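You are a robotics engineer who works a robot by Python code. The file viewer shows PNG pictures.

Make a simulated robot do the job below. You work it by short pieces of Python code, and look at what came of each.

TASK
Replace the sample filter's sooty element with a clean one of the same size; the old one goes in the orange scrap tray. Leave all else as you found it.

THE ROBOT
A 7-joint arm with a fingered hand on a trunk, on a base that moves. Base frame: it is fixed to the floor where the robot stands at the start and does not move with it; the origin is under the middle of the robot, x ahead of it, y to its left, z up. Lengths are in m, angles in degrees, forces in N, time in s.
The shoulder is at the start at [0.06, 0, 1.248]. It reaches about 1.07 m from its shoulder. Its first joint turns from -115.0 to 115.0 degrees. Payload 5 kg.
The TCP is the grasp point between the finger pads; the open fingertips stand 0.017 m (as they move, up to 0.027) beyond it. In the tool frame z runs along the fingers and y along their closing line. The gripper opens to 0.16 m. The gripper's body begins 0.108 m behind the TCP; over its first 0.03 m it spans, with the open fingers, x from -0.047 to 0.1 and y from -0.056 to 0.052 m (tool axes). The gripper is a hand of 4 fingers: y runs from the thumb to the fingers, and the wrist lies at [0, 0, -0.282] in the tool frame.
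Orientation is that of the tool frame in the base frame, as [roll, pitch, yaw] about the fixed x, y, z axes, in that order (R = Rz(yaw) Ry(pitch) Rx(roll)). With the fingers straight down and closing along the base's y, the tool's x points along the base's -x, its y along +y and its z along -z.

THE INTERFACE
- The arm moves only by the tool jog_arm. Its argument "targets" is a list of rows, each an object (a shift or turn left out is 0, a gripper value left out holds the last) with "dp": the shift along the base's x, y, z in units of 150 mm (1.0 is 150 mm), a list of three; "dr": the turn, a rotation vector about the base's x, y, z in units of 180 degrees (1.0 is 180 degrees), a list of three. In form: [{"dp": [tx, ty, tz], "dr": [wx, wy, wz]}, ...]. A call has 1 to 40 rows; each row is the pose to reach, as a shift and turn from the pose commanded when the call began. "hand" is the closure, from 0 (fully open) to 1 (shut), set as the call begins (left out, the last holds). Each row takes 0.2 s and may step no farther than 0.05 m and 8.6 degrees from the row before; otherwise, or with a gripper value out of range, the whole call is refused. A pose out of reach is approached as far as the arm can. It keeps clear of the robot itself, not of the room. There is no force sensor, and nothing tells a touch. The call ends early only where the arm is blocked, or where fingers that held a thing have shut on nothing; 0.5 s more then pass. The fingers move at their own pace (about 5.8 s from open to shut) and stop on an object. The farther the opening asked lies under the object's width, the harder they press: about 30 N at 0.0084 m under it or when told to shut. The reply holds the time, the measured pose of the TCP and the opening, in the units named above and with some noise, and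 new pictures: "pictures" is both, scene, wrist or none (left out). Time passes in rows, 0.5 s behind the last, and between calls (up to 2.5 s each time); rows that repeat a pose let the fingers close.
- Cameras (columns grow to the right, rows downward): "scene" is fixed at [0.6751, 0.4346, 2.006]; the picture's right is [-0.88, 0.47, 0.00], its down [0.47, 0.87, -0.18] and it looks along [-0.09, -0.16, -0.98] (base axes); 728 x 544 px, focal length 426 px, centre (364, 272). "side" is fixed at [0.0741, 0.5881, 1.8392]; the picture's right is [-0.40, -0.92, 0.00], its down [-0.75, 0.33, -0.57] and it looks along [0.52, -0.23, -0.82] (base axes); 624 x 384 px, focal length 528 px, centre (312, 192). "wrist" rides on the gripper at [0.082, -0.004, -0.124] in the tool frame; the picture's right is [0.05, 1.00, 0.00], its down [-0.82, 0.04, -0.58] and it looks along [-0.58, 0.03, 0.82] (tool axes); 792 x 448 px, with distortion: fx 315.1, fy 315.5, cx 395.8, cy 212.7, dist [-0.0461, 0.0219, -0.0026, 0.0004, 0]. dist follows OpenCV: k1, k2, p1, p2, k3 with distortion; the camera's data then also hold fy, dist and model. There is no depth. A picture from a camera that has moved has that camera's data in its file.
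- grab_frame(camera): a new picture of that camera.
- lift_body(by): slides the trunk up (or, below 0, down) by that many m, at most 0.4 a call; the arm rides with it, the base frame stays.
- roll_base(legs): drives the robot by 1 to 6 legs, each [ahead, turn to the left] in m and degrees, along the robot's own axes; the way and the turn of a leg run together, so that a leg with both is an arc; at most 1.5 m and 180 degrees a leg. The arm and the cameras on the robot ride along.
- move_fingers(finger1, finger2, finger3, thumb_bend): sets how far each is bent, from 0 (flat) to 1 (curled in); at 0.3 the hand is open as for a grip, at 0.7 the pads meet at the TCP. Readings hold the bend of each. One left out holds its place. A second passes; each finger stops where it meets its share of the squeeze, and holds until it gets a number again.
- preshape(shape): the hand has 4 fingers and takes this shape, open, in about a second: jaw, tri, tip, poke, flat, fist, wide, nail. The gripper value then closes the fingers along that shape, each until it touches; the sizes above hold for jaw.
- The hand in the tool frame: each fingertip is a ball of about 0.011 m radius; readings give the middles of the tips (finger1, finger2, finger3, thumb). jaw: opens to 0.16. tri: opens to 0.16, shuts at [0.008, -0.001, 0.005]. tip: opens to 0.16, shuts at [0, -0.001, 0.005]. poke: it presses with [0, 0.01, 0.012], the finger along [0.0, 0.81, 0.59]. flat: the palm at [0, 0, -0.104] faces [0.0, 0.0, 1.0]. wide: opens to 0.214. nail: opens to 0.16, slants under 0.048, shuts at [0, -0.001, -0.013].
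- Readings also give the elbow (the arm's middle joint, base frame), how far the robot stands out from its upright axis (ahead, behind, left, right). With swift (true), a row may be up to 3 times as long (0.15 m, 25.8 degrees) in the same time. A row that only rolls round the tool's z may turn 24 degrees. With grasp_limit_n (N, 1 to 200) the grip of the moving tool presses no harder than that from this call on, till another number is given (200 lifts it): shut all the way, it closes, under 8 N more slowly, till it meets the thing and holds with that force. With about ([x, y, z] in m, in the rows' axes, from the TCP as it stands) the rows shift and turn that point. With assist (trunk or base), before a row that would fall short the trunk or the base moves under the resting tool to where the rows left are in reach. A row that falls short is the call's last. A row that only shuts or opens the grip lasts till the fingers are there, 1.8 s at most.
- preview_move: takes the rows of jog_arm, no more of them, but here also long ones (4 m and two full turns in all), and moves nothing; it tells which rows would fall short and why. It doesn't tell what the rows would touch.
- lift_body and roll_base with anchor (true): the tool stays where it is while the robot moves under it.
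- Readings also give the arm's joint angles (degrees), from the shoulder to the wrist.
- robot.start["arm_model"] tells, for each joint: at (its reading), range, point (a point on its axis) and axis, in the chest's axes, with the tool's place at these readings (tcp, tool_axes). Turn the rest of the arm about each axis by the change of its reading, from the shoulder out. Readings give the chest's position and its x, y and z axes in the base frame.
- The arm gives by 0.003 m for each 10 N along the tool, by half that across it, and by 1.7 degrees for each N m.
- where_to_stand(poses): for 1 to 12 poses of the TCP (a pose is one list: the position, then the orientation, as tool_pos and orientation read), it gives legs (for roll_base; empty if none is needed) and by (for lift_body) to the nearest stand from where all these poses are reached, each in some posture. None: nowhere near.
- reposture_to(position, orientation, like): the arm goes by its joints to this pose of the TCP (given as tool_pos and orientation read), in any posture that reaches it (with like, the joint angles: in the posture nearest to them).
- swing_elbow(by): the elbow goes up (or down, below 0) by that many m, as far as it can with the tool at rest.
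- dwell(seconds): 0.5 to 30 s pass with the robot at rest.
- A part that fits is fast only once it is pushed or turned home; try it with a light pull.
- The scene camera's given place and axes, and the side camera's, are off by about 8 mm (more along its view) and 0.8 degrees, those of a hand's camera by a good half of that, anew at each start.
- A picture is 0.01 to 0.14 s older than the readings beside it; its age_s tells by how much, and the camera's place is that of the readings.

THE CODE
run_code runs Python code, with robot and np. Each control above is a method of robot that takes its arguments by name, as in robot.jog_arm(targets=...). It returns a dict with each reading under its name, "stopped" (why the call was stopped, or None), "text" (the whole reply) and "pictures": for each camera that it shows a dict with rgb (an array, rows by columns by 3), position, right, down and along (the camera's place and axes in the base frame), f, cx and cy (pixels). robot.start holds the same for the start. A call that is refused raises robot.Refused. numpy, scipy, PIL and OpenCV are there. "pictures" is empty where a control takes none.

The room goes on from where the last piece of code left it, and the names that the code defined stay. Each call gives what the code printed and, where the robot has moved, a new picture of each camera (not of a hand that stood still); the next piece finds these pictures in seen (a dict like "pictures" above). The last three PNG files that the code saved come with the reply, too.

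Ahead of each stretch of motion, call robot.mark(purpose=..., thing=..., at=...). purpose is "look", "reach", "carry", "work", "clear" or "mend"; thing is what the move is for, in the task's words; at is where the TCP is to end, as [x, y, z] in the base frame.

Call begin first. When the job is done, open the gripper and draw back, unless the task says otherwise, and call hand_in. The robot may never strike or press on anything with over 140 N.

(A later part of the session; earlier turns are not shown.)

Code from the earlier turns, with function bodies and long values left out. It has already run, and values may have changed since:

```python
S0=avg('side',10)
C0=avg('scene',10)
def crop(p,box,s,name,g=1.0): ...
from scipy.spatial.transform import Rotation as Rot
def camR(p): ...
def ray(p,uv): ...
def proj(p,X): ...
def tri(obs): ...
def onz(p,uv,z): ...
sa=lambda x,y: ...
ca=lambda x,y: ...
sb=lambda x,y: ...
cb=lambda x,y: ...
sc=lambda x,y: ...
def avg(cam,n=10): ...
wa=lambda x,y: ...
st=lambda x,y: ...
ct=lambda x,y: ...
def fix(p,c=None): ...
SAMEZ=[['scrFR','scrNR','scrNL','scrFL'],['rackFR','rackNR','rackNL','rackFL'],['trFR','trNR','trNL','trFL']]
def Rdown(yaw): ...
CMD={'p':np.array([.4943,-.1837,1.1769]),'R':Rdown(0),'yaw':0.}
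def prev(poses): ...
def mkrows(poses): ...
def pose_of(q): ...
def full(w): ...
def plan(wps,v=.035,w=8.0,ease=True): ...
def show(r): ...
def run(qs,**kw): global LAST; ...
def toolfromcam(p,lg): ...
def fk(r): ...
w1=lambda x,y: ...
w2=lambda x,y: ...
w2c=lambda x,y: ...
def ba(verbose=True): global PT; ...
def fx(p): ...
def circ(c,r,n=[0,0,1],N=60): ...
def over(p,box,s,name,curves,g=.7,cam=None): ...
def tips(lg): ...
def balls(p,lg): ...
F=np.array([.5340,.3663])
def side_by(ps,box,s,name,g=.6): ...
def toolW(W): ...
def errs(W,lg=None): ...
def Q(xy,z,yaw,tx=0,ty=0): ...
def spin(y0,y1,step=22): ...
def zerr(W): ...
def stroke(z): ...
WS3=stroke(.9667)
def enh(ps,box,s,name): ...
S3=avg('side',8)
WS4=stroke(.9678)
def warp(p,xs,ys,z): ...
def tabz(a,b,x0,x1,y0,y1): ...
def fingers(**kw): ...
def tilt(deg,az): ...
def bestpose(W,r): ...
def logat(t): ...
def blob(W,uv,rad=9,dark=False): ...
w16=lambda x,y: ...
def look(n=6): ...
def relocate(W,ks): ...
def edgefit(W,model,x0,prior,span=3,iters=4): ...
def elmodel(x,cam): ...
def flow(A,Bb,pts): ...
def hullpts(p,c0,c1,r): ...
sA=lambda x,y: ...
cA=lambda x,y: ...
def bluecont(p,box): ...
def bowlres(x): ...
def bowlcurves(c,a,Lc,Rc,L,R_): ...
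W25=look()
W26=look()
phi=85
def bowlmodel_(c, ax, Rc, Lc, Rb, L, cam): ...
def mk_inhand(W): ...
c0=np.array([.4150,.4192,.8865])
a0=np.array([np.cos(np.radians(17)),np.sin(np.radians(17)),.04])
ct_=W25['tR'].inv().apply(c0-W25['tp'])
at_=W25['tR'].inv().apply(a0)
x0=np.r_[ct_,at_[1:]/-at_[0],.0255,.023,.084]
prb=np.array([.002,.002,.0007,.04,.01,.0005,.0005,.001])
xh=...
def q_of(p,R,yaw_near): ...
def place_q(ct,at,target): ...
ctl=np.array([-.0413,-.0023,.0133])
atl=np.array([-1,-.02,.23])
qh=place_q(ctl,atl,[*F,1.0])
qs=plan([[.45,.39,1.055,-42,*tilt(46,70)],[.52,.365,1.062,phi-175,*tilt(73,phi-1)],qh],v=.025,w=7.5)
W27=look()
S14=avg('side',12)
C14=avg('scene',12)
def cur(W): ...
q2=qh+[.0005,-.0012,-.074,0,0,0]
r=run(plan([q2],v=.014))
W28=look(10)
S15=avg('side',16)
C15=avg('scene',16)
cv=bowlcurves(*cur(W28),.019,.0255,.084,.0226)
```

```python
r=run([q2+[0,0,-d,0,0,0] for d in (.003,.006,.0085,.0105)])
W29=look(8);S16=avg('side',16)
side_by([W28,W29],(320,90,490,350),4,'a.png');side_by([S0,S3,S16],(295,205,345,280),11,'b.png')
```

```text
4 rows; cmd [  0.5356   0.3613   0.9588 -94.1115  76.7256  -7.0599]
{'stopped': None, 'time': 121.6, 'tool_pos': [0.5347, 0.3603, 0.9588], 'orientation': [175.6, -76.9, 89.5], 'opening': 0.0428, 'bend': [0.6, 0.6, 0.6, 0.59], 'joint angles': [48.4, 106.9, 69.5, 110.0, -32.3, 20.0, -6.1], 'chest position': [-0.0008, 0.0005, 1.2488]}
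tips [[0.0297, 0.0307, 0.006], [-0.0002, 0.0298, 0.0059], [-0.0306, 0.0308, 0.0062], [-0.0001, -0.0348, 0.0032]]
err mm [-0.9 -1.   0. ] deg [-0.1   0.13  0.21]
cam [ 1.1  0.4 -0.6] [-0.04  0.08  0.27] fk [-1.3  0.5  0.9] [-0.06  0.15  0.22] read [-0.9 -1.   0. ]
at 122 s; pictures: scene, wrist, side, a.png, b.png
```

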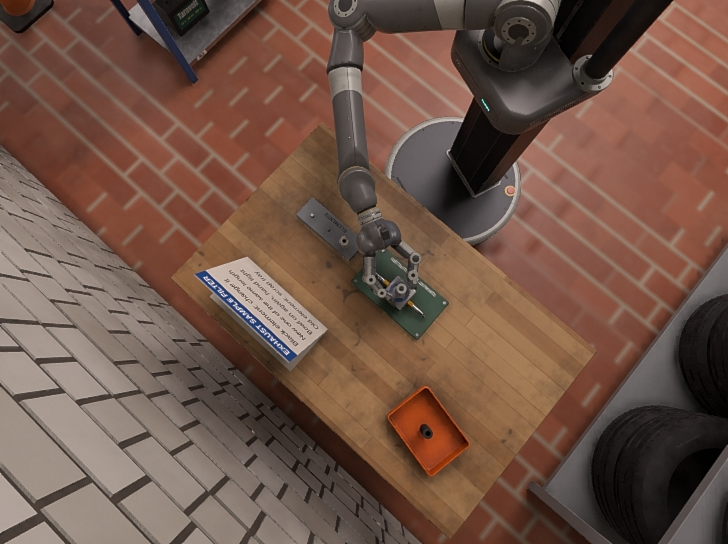

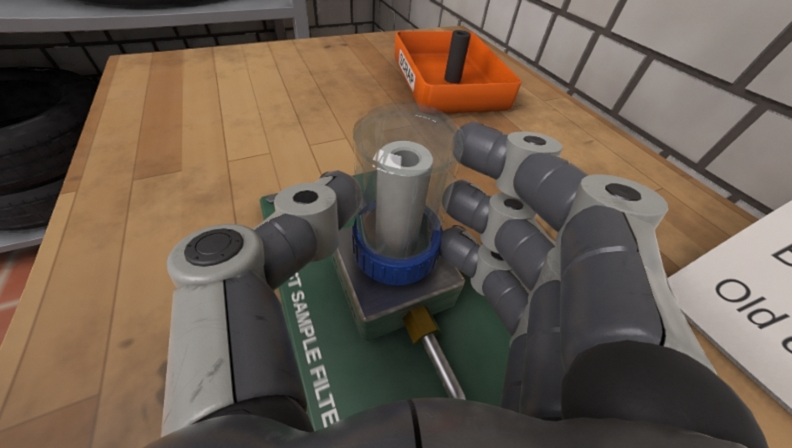

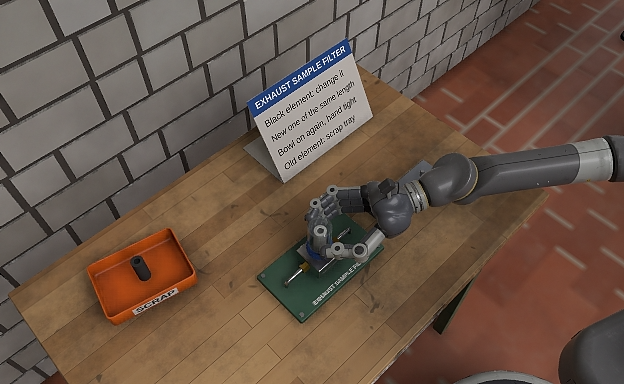

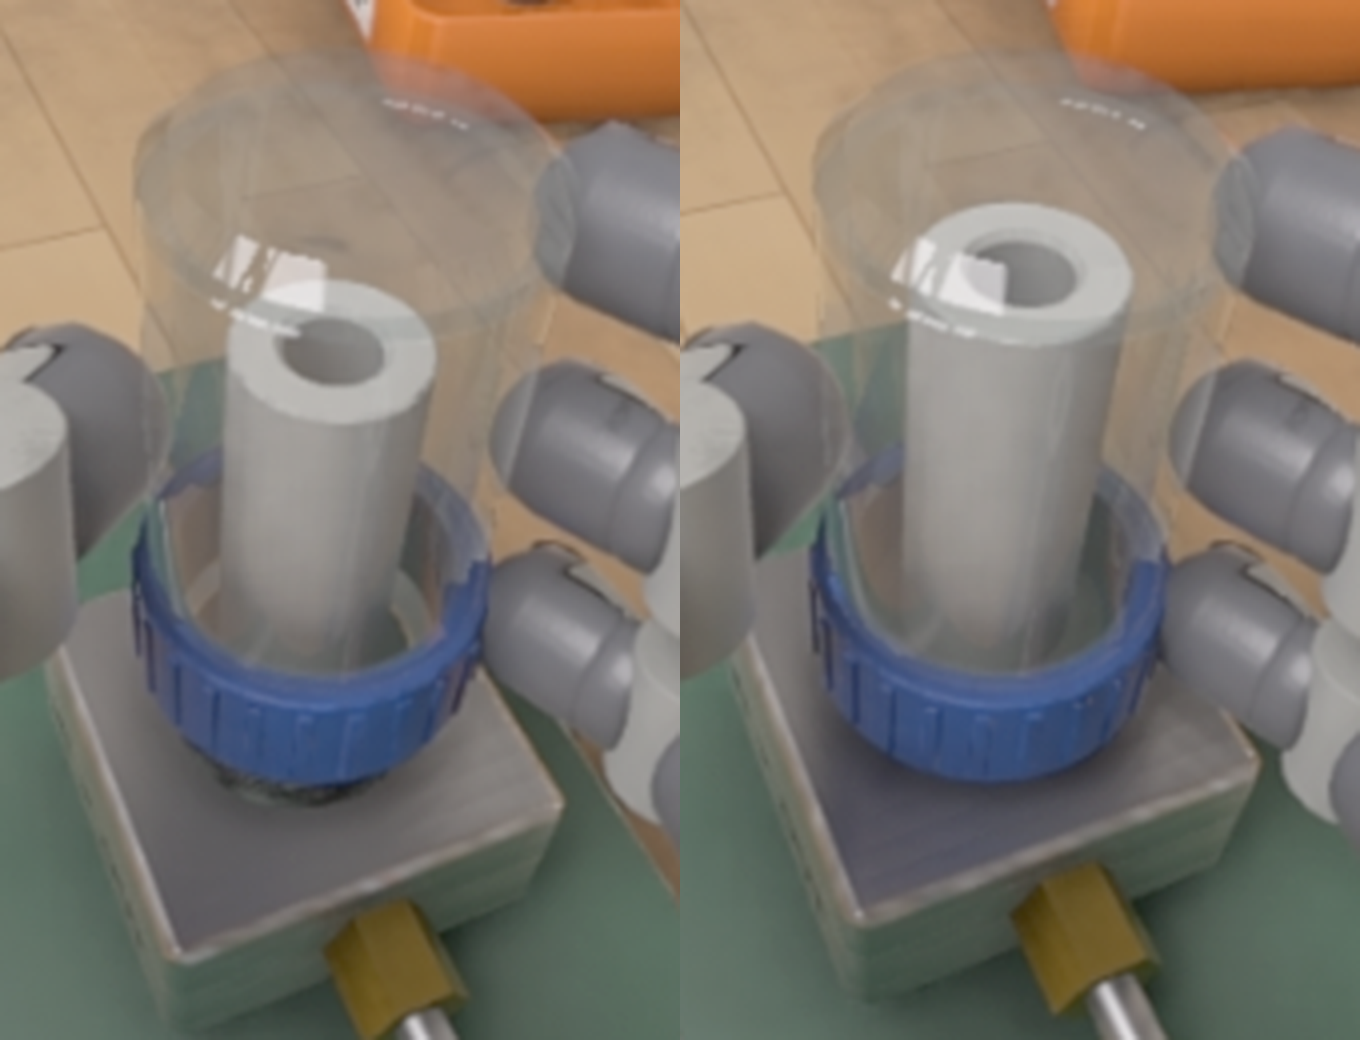

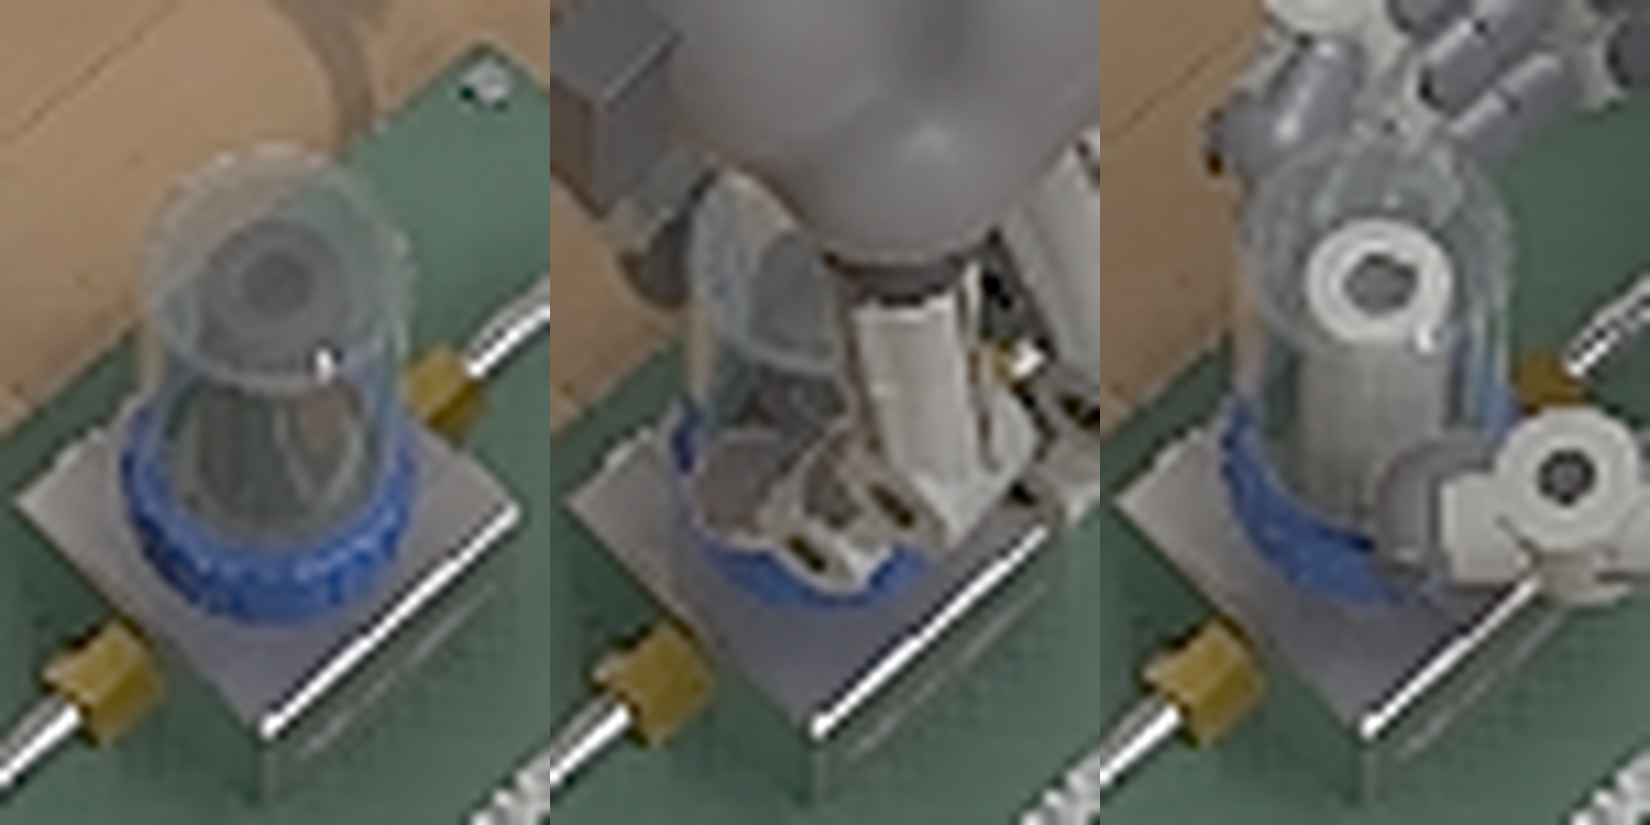

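```python
robot.mark(purpose='reach',thing='filter bowl',at=[*F,.968])
r=run([CMD['q']],hand=.5)
W30=look(4)
side_by([W29,W30],(320,90,490,350),4,'a.png')
y0=CMD['q'][3]
qs=plan([[F[0],F[1]-.002,.968,y0,*tilt(40,phi)],[*F,.968,y0,0,0]],w=8.3)+[Q(F,.968,y) for y in spin(y0,118,23)]
r=prev([pose_of(q) for q in qs])
```

```text
1 rows; cmd [  0.5356   0.3613   0.9588 -94.1115  76.7256  -7.0599]
{'stopped': None, 'time': 123.0, 'tool_pos': [0.5351, 0.3603, 0.9586], 'orientation': [175.3, -76.8, 89.8], 'opening': 0.078, 'bend': [0.5, 0.5, 0.5, 0.5], 'joint angles': [48.4, 106.9, 69.5, 110.0, -32.3, 19.9, -6.1], 'chest position': [-0.0007, 0.0005, 1.2488]}
tips [[0.0304, 0.05, 0.0059], [-0.0005, 0.0502, 0.0057], [-0.0296, 0.0498, 0.0074], [-0.0001, -0.0522, 0.0039]]
err mm [-0.5 -1.  -0.2] deg [-0.2   0.06  0.22]
cam [ 1.5  0.4 -0.7] [-0.06  0.02  0.23] fk [-0.8  0.4  0.8] [-0.07  0.09  0.14] read [-0.5 -1.  -0.2]
every row is in reach
fingertips at the last pose, as now bent (base frame): [[0.504, 0.316, 0.962], [0.49, 0.343, 0.962], [0.476, 0.369, 0.961], [0.58, 0.391, 0.964]]
at 123 s; pictures: scene, wrist, side, a.png
```

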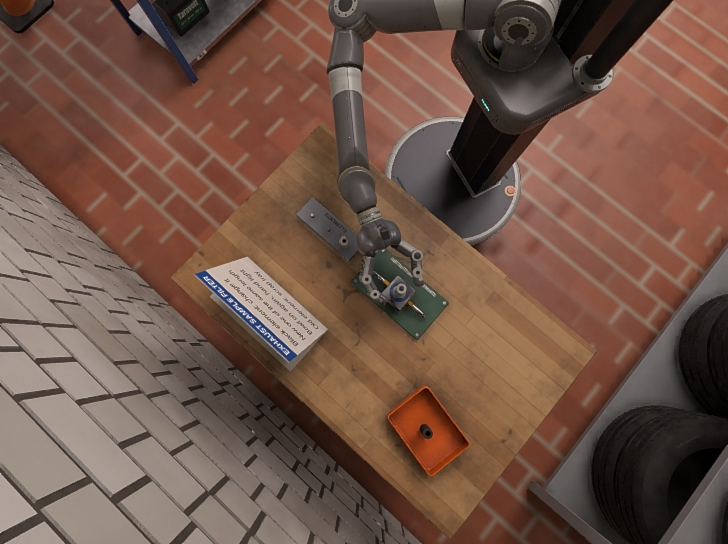

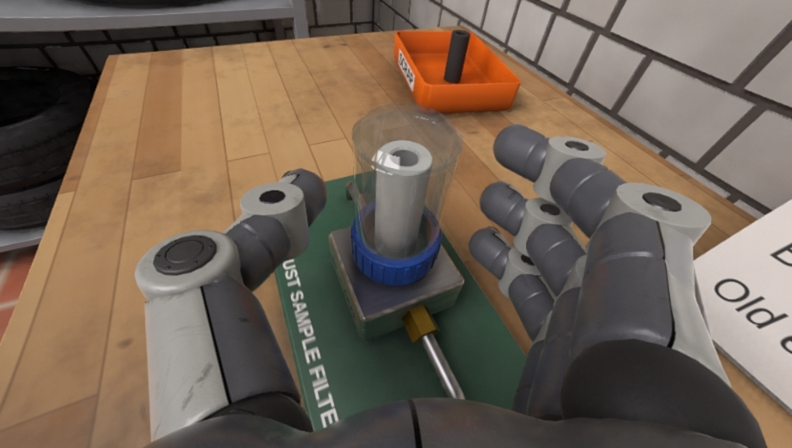

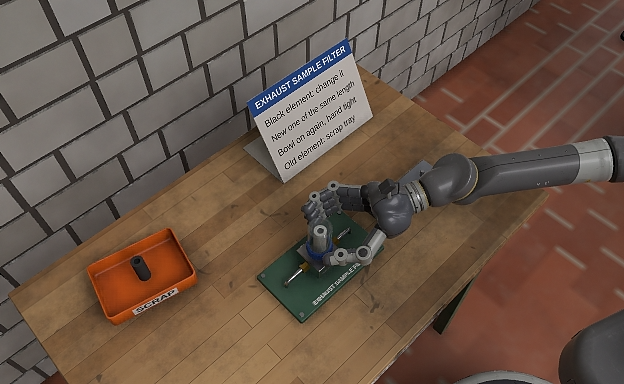

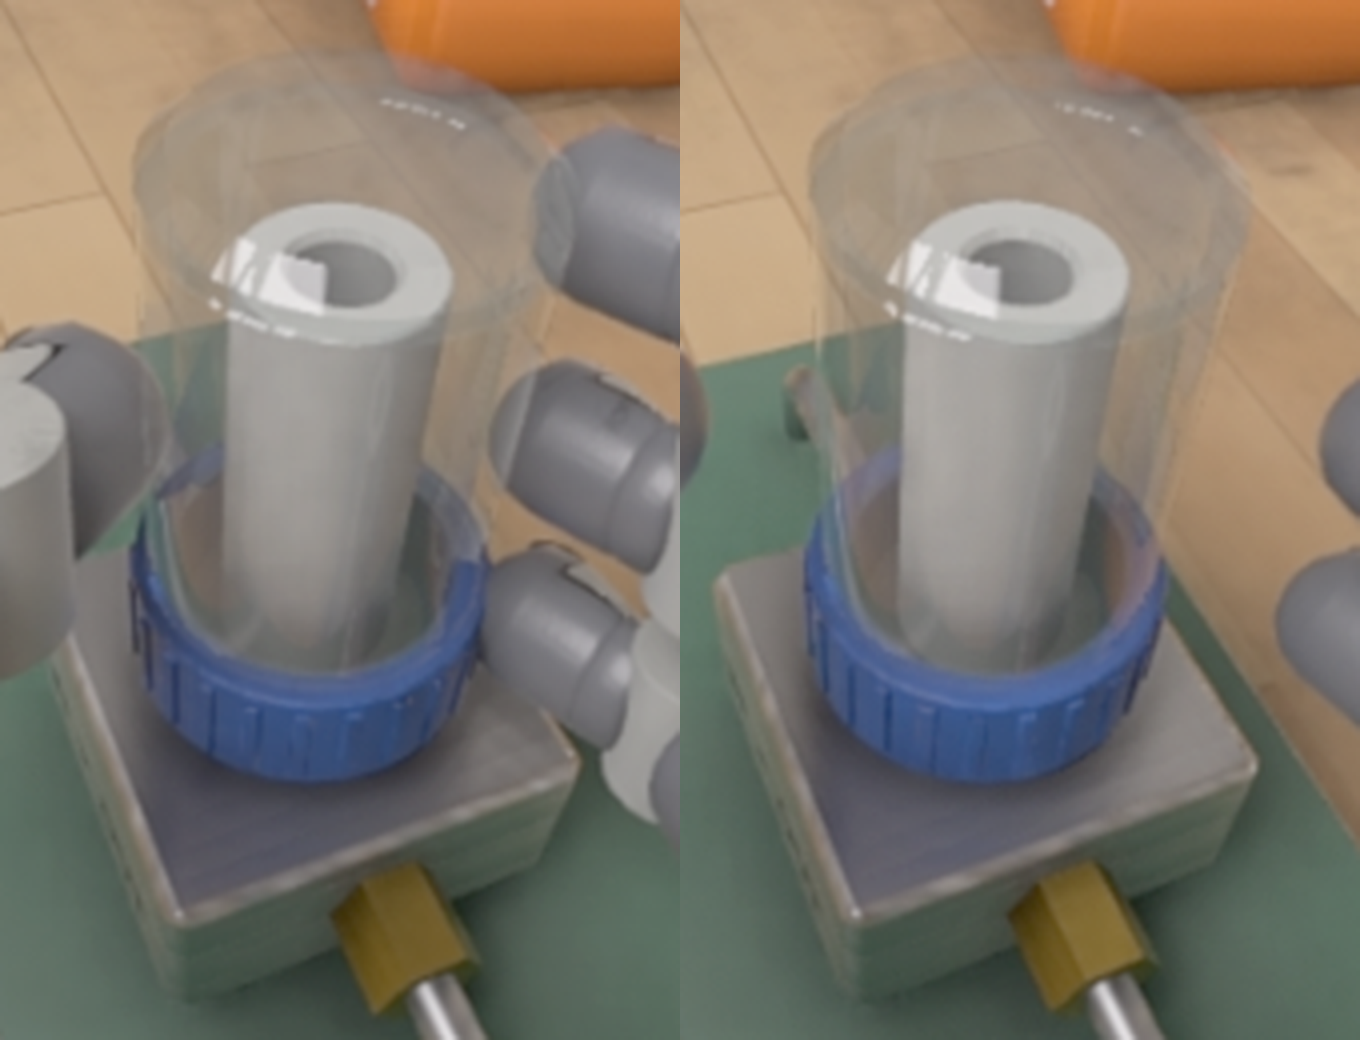

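```python
r=run(qs,hand=.53)
W31=look(6);print(r['text'])
if not r['stopped']:
    r=run([CMD['q']],hand=1.0,grasp_limit_n=14)
    W32=look(6)
    side_by([WS3[3],W31,W32],(340,90,480,290),4,'a.png',.6)
```

```text
22 rows; cmd [  0.534    0.3663   0.968  118.       0.       0.    ]
{'stopped': None, 'time': 128.0, 'tool_pos': [0.5339, 0.3679, 0.9663], 'orientation': [179.7, 0.1, -62.0], 'opening': 0.075, 'bend': [0.51, 0.51, 0.51, 0.51], 'joint angles': [-2.8, 57.3, 52.3, 91.7, -70.1, 68.2, -155.2], 'chest position': [-0.0002, 0.0009, 1.248]}
tips [[0.03, 0.0488, 0.0063], [0.0004, 0.0477, 0.0056], [-0.0299, 0.0482, 0.007], [0.0004, -0.0503, 0.0038]]
err mm [-0.1  1.6 -1.7] deg [-0.05  0.31  0.  ]
cam [ 1.1  1.7 -0.2] [-0.07  0.33  0.06] fk [-1.   1.2 -0.9] [-0.04  0.33  0.  ] read [-0.1  1.6 -1.7]
time: 128.0
tool_pos: [0.5339, 0.3679, 0.9663]
orientation: [179.7, 0.1, -62.0]
opening: 0.075
shape: jaw
bend: [0.51, 0.51, 0.51, 0.51]
fingertips: [[0.03, 0.0488, 0.0063], [0.0004, 0.0477, 0.0056], [-0.0299, 0.0482, 0.007], [0.0004, -0.0503, 0.0038]]
joint angles: [-2.8, 57.3, 52.3, 91.7, -70.1, 68.2, -155.2]
elbow: [0.3993, 0.0483, 1.4387]
joints allow a turn about the tool's z of: [360.0, -20.0]
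trunk travel left (down, up): [-0.857, 0.133]
robot x, y, heading: [-0.0021, -0.0001, -0.1]
stands out: [0.623, 0.302, 0.433, 0.345]
chest position: [-0.0002, 0.0009, 1.248]
chest axes: [[1.0, 0.0, -0.0001], [0.0, 1.0, -0.0003], [0.0001, 0.0003, 1.0]]
1 rows; cmd [  0.534    0.3663   0.968  118.       0.       0.    ]
{'stopped': None, 'time': 131.3, 'tool_pos': [0.5336, 0.3677, 0.966], 'orientation': [179.7, 0.1, -62.2], 'opening': 0.0273, 'bend': [0.7, 0.6, 0.71, 0.59], 'joint angles': [-2.8, 57.3, 52.2, 91.7, -70.0, 68.2, -155.0], 'chest position': [-0.0002, 0.0008, 1.2479]}
tips [[0.0294, 0.0115, 0.0057], [0.0008, 0.0305, 0.0056], [-0.0301, 0.0075, 0.0074], [-0.0002, -0.0332, 0.0045]]
err mm [-0.4  1.4 -2. ] deg [-0.05  0.31 -0.2 ]
cam [ 0.8  1.6 -0.6] [-0.07  0.4  -0.21] fk [-1.1  0.4 -1.4] [-0.09  0.4  -0.3 ] read [-0.4  1.4 -2. ]
at 131 s; pictures: scene, wrist, side, a.png
```

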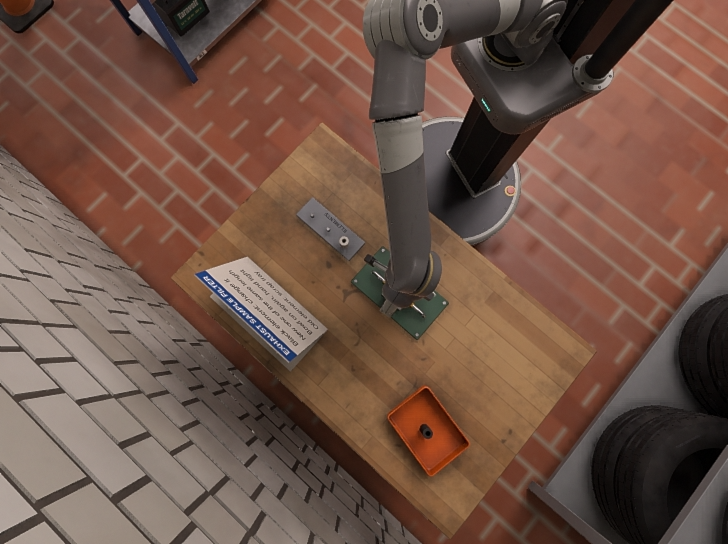

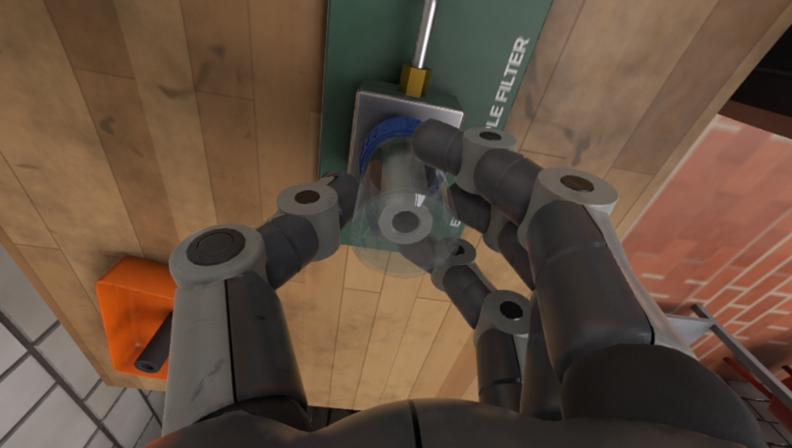

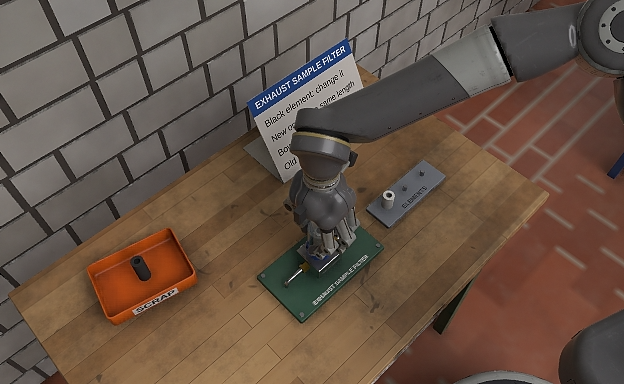

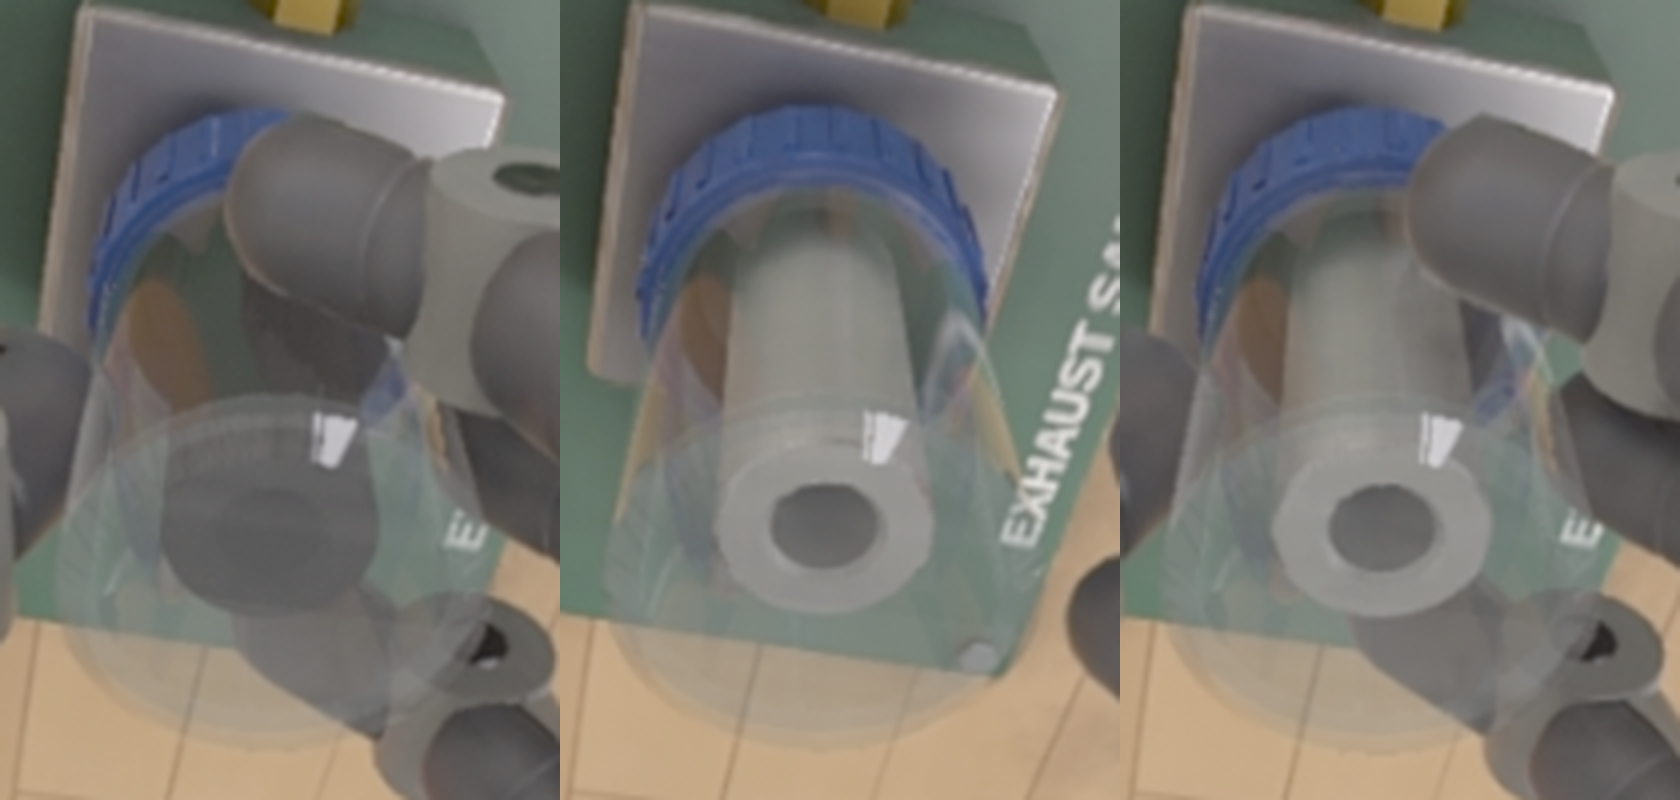

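```python
robot.mark(purpose='work',thing='filter bowl',at=[*F,.961])
def cw(z0,y0,y1,step=19): return [Q(F,z0-min(.0015,(y0-y)*.0001)-.0015*(y0-y)/360,y) for y in spin(y0,y1,step)]
r=run(cw(.9675,118,-232))
W33=look(6);print(r['text'])
side_by([WS4[0],WS3[0],W33],(340,90,480,290),4,'a.png',.6)
```

```text
20 rows; cmd [   0.534     0.3663    0.9645 -232.        0.        0.    ]
{'stopped': None, 'time': 135.7, 'tool_pos': [0.5334, 0.3665, 0.9648], 'orientation': [-179.9, 0.2, -52.0], 'opening': 0.0278, 'bend': [0.7, 0.6, 0.71, 0.59], 'joint angles': [-41.9, 43.9, -5.9, 92.0, -7.4, 51.7, 161.6], 'chest position': [-0.0007, 0.0009, 1.2482]}
tips [[0.0294, 0.0115, 0.0057], [-0.001, 0.0305, 0.0045], [-0.03, 0.0065, 0.0077], [-0.0002, -0.0332, 0.0045]]
err mm [-0.6  0.2  0.3] deg [ 0.22  0.04 -0.  ]
cam [-1.2 -0.7  1.3] [0.2  0.09 0.01] fk [-1.   1.3  0.2] [ 0.23  0.09 -0.02] read [-0.6  0.2  0.3]
time: 135.7
tool_pos: [0.5334, 0.3665, 0.9648]
orientation: [-179.9, 0.2, -52.0]
opening: 0.0278
shape: jaw
bend: [0.7, 0.6, 0.71, 0.59]
fingertips: [[0.0294, 0.0115, 0.0057], [-0.001, 0.0305, 0.0045], [-0.03, 0.0065, 0.0077], [-0.0002, -0.0332, 0.0045]]
joint angles: [-41.9, 43.9, -5.9, 92.0, -7.4, 51.7, 161.6]
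elbow: [0.2845, 0.1936, 1.5]
joints allow a turn about the tool's z of: [80.0, -360.0]
trunk travel left (down, up): [-0.857, 0.133]
robot x, y, heading: [-0.0021, -0.0001, -0.1]
stands out: [0.611, 0.302, 0.431, 0.345]
chest position: [-0.0007, 0.0009, 1.2482]
chest axes: [[1.0, 0.0001, 0.0003], [-0.0001, 1.0, -0.0002], [-0.0003, 0.0002, 1.0]]
at 136 s; pictures: scene, wrist, side, a.png
```

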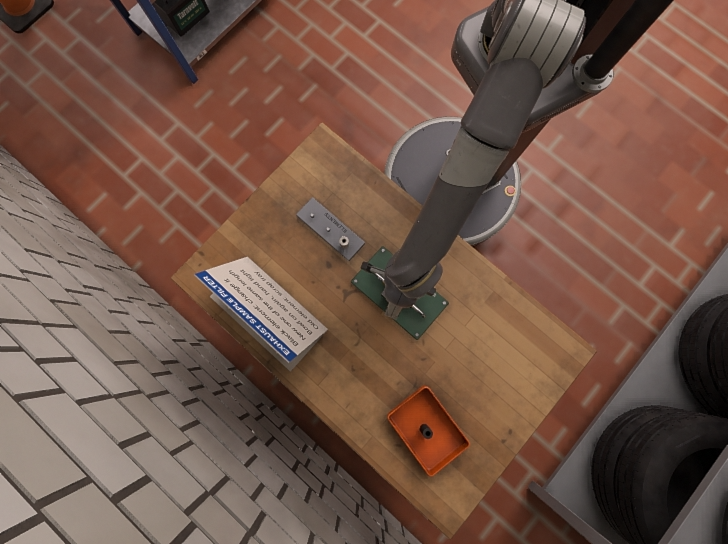

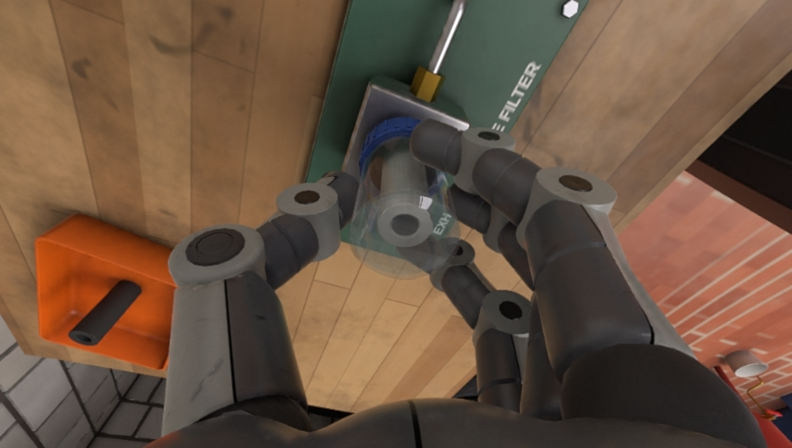

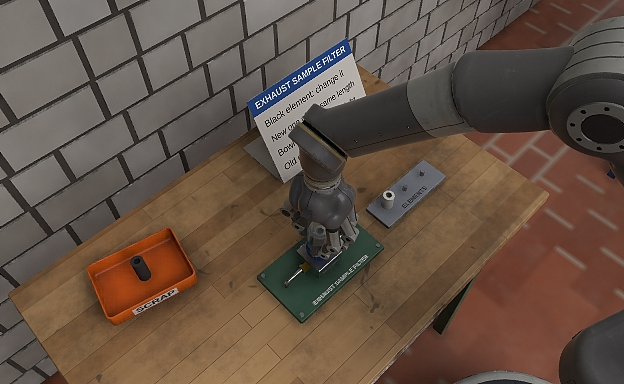

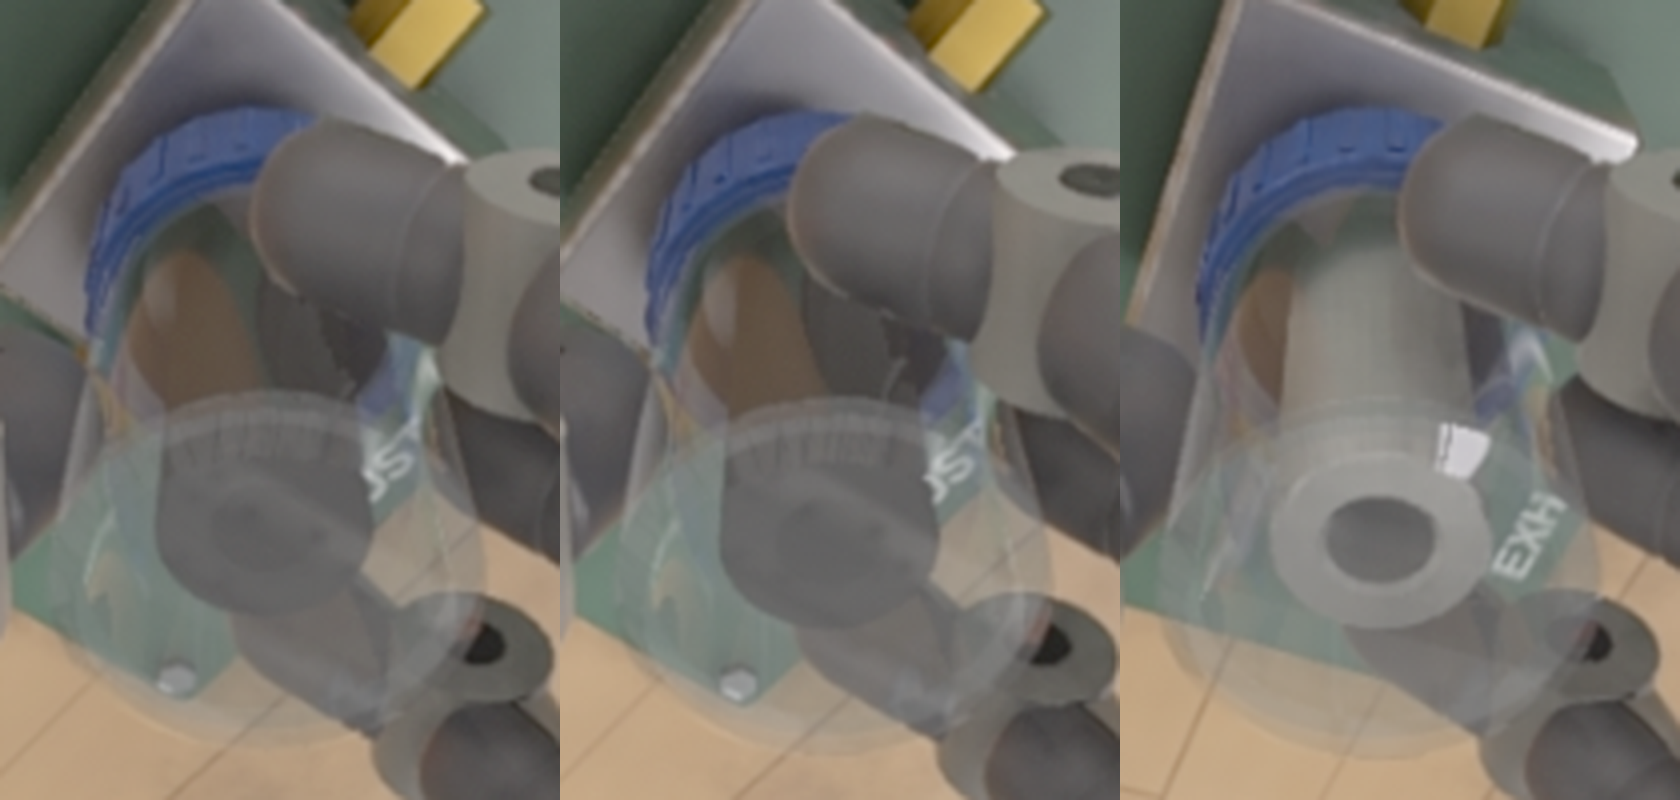

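```python
def regrip(z,y1=118,lim=14):
    y0=CMD['q'][3]
    r=run([Q(F,z,y0)]*4,hand=.58)
    assert r['fingertips'][1][1]>.037 and min(r['fingertips'][0][1],r['fingertips'][2][1])>.025
    r=run([Q(F,z,y) for y in spin(y0,y1,23)]); assert not r['stopped']
    Wa=look(4)
    r=run([CMD['q']],hand=1.0,grasp_limit_n=lim)
    return Wa,look(4)
WT=[]
for z in (.9658,.9643):
    Wa,Wb=regrip(z)
    r=run(cw(z-.0003,118,-250));W=look(4);WT+=[Wb,W]
    e=(W['tR']*CMD['R'].inv()).as_rotvec(degrees=True)[2]
    if r['stopped'] or abs(e)>.8: break
side_by(WT,(340,90,480,290),3,'a.png',.6)
side_by(WT,(355,110,415,180),7,'b.png',.5)
```

```text
4 rows; cmd [   0.534     0.3663    0.9658 -232.        0.        0.    ]
{'stopped': None, 'time': 136.9, 'tool_pos': [0.5337, 0.3665, 0.9648], 'orientation': [-179.9, 0.2, -51.8], 'opening': 0.0713, 'bend': [0.54, 0.51, 0.54, 0.52], 'joint angles': [-41.9, 43.8, -5.9, 92.1, -7.4, 51.6, 161.4], 'chest position': [-0.0002, 0.0009, 1.2482]}
tips [[0.0303, 0.0425, 0.0061], [0.0002, 0.0483, 0.007], [-0.0302, 0.0432, 0.0058], [-0.0003, -0.0496, 0.0029]]
err mm [-0.3  0.2 -1. ] deg [0.22 0.04 0.2 ]
17 rows; cmd [  0.534    0.3663   0.9658 118.       0.       0.    ]
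{'stopped': None, 'time': 140.8, 'tool_pos': [0.5331, 0.3666, 0.9648], 'orientation': [180.0, 0.1, -61.5], 'opening': 0.0678, 'bend': [0.53, 0.53, 0.53, 0.53], 'joint angles': [-3.0, 57.0, 51.7, 92.1, -69.7, 67.2, -155.1], 'chest position': [-0.0001, 0.0009, 1.2478]}
tips [[0.0296, 0.0433, 0.0067], [-0.001, 0.0433, 0.0057], [-0.03, 0.0438, 0.0068], [0.0003, -0.0463, 0.0035]]
err mm [-0.9  0.3 -1. ] deg [0.09 0.05 0.5 ]
cam [-0.2  0.3 -1. ] [0.1 0.  0.4] fk [-1.   0.8 -1. ] [0.09 0.05 0.33] read [-0.9  0.3 -1. ]
1 rows; cmd [  0.534    0.3663   0.9658 118.       0.       0.    ]
{'stopped': None, 'time': 143.7, 'tool_pos': [0.5335, 0.3667, 0.9648], 'orientation': [-179.9, 0.1, -61.9], 'opening': 0.0264, 'bend': [0.7, 0.6, 0.71, 0.6], 'joint angles': [-3.0, 57.0, 51.7, 92.0, -69.7, 67.3, -155.0], 'chest position': [-0.0001, 0.0009, 1.2478]}
tips [[0.0295, 0.0106, 0.0056], [0.0, 0.0311, 0.0059], [-0.0299, 0.0072, 0.0055], [0.0002, -0.0332, 0.0044]]
err mm [-0.5  0.4 -1. ] deg [ 0.14 -0.04  0.1 ]
cam [-0.4  0.6 -0.9] [0.02 0.11 0.09] fk [-0.4  0.7 -0.6] [0.07 0.04 0.12] read [-0.5  0.4 -1. ]
21 rows; cmd [   0.534     0.3663    0.9625 -250.        0.        0.    ]
{'stopped': None, 'time': 148.4, 'tool_pos': [0.5347, 0.3672, 0.9628], 'orientation': [179.8, 0.1, -70.3], 'opening': 0.0267, 'bend': [0.71, 0.6, 0.71, 0.6], 'joint angles': [-52.3, 46.0, -20.5, 91.6, 6.3, 54.1, 169.1], 'chest position': [-0.0005, 0.0009, 1.2482]}
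tips [[0.0299, 0.0094, 0.0063], [0.0, 0.0311, 0.0059], [-0.0299, 0.0072, 0.0055], [0.0002, -0.0332, 0.0044]]
err mm [0.7 0.9 0.3] deg [ 0.03  0.22 -0.3 ]
cam [0.7 0.2 1.1] [-0.03  0.19 -0.24] fk [-0.3  1.3  0.4] [ 0.    0.26 -0.29] read [0.7 0.9 0.3]
4 rows; cmd [   0.534     0.3663    0.9643 -250.        0.        0.    ]
{'stopped': None, 'time': 149.7, 'tool_pos': [0.5343, 0.3678, 0.965], 'orientation': [179.9, 0.0, -70.0], 'opening': 0.0711, 'bend': [0.53, 0.52, 0.52, 0.52], 'joint angles': [-53.7, 46.2, -22.4, 91.7, 7.8, 54.5, 167.6], 'chest position': [-0.0002, 0.001, 1.2482]}
tips [[0.0293, 0.0452, 0.0058], [0.0002, 0.0464, 0.0067], [-0.0303, 0.046, 0.0059], [-0.0004, -0.048, 0.0043]]
err mm [0.3 1.5 0.7] deg [-0.03  0.09  0.  ]
17 rows; cmd [  0.534    0.3663   0.9643 118.       0.       0.    ]
{'stopped': None, 'time': 153.6, 'tool_pos': [0.5348, 0.3672, 0.9633], 'orientation': [179.9, 0.1, -61.8], 'opening': 0.0679, 'bend': [0.53, 0.53, 0.53, 0.53], 'joint angles': [-4.8, 55.7, 48.6, 91.7, -66.2, 65.4, -156.2], 'chest position': [-0.0001, 0.0008, 1.2484]}
tips [[0.0306, 0.0433, 0.006], [0.0002, 0.0434, 0.0076], [-0.0302, 0.0438, 0.0064], [-0.0008, -0.0477, 0.0039]]
err mm [ 0.8  0.9 -1. ] deg [0.04 0.14 0.2 ]
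cam [-0.5  0.4 -0.2] [0.02 0.3  0.33] fk [ 0.3  0.8 -0.9] [0.01 0.14 0.22] read [ 0.8  0.9 -1. ]
1 rows; cmd [  0.534    0.3663   0.9643 118.       0.       0.    ]
{'stopped': None, 'time': 156.7, 'tool_pos': [0.5345, 0.3674, 0.963], 'orientation': [179.9, 0.1, -62.1], 'opening': 0.0274, 'bend': [0.69, 0.6, 0.7, 0.6], 'joint angles': [-4.9, 55.7, 48.5, 91.7, -66.1, 65.4, -155.9], 'chest position': [-0.0001, 0.0008, 1.2483]}
tips [[0.0299, 0.0117, 0.0064], [0.0, 0.0316, 0.0062], [-0.0299, 0.0099, 0.0057], [-0.0006, -0.0332, 0.0033]]
err mm [ 0.5  1.1 -1.3] deg [ 0.04  0.14 -0.1 ]
cam [ 0.5  1.3 -0.9] [-0.03  0.2  -0.07] fk [-0.3  0.9 -1.5] [-0.05  0.21 -0.09] read [ 0.5  1.1 -1.3]
21 rows; cmd [   0.534     0.3663    0.961  -250.        0.        0.    ]
{'stopped': None, 'time': 161.3, 'tool_pos': [0.534, 0.3667, 0.962], 'orientation': [179.9, -0.2, -70.0], 'opening': 0.0272, 'bend': [0.7, 0.6, 0.71, 0.6], 'joint angles': [-57.7, 47.8, -28.2, 91.7, 13.2, 55.7, 163.4], 'chest position': [-0.0005, 0.0008, 1.2469]}
tips [[0.0308, 0.0116, 0.0057], [-0.001, 0.0317, 0.0056], [-0.0301, 0.0092, 0.0057], [0.0, -0.0317, 0.0044]]
err mm [0.  0.4 1. ] deg [-0.22  0.03 -0.  ]
cam [-0.2  0.   0.9] [-0.18 -0.08  0.02] fk [ 0.5  0.7 -0.4] [-0.18 -0.07 -0.01] read [0.  0.4 1. ]
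at 161 s; pictures: scene, wrist, side, a.png, b.png
```

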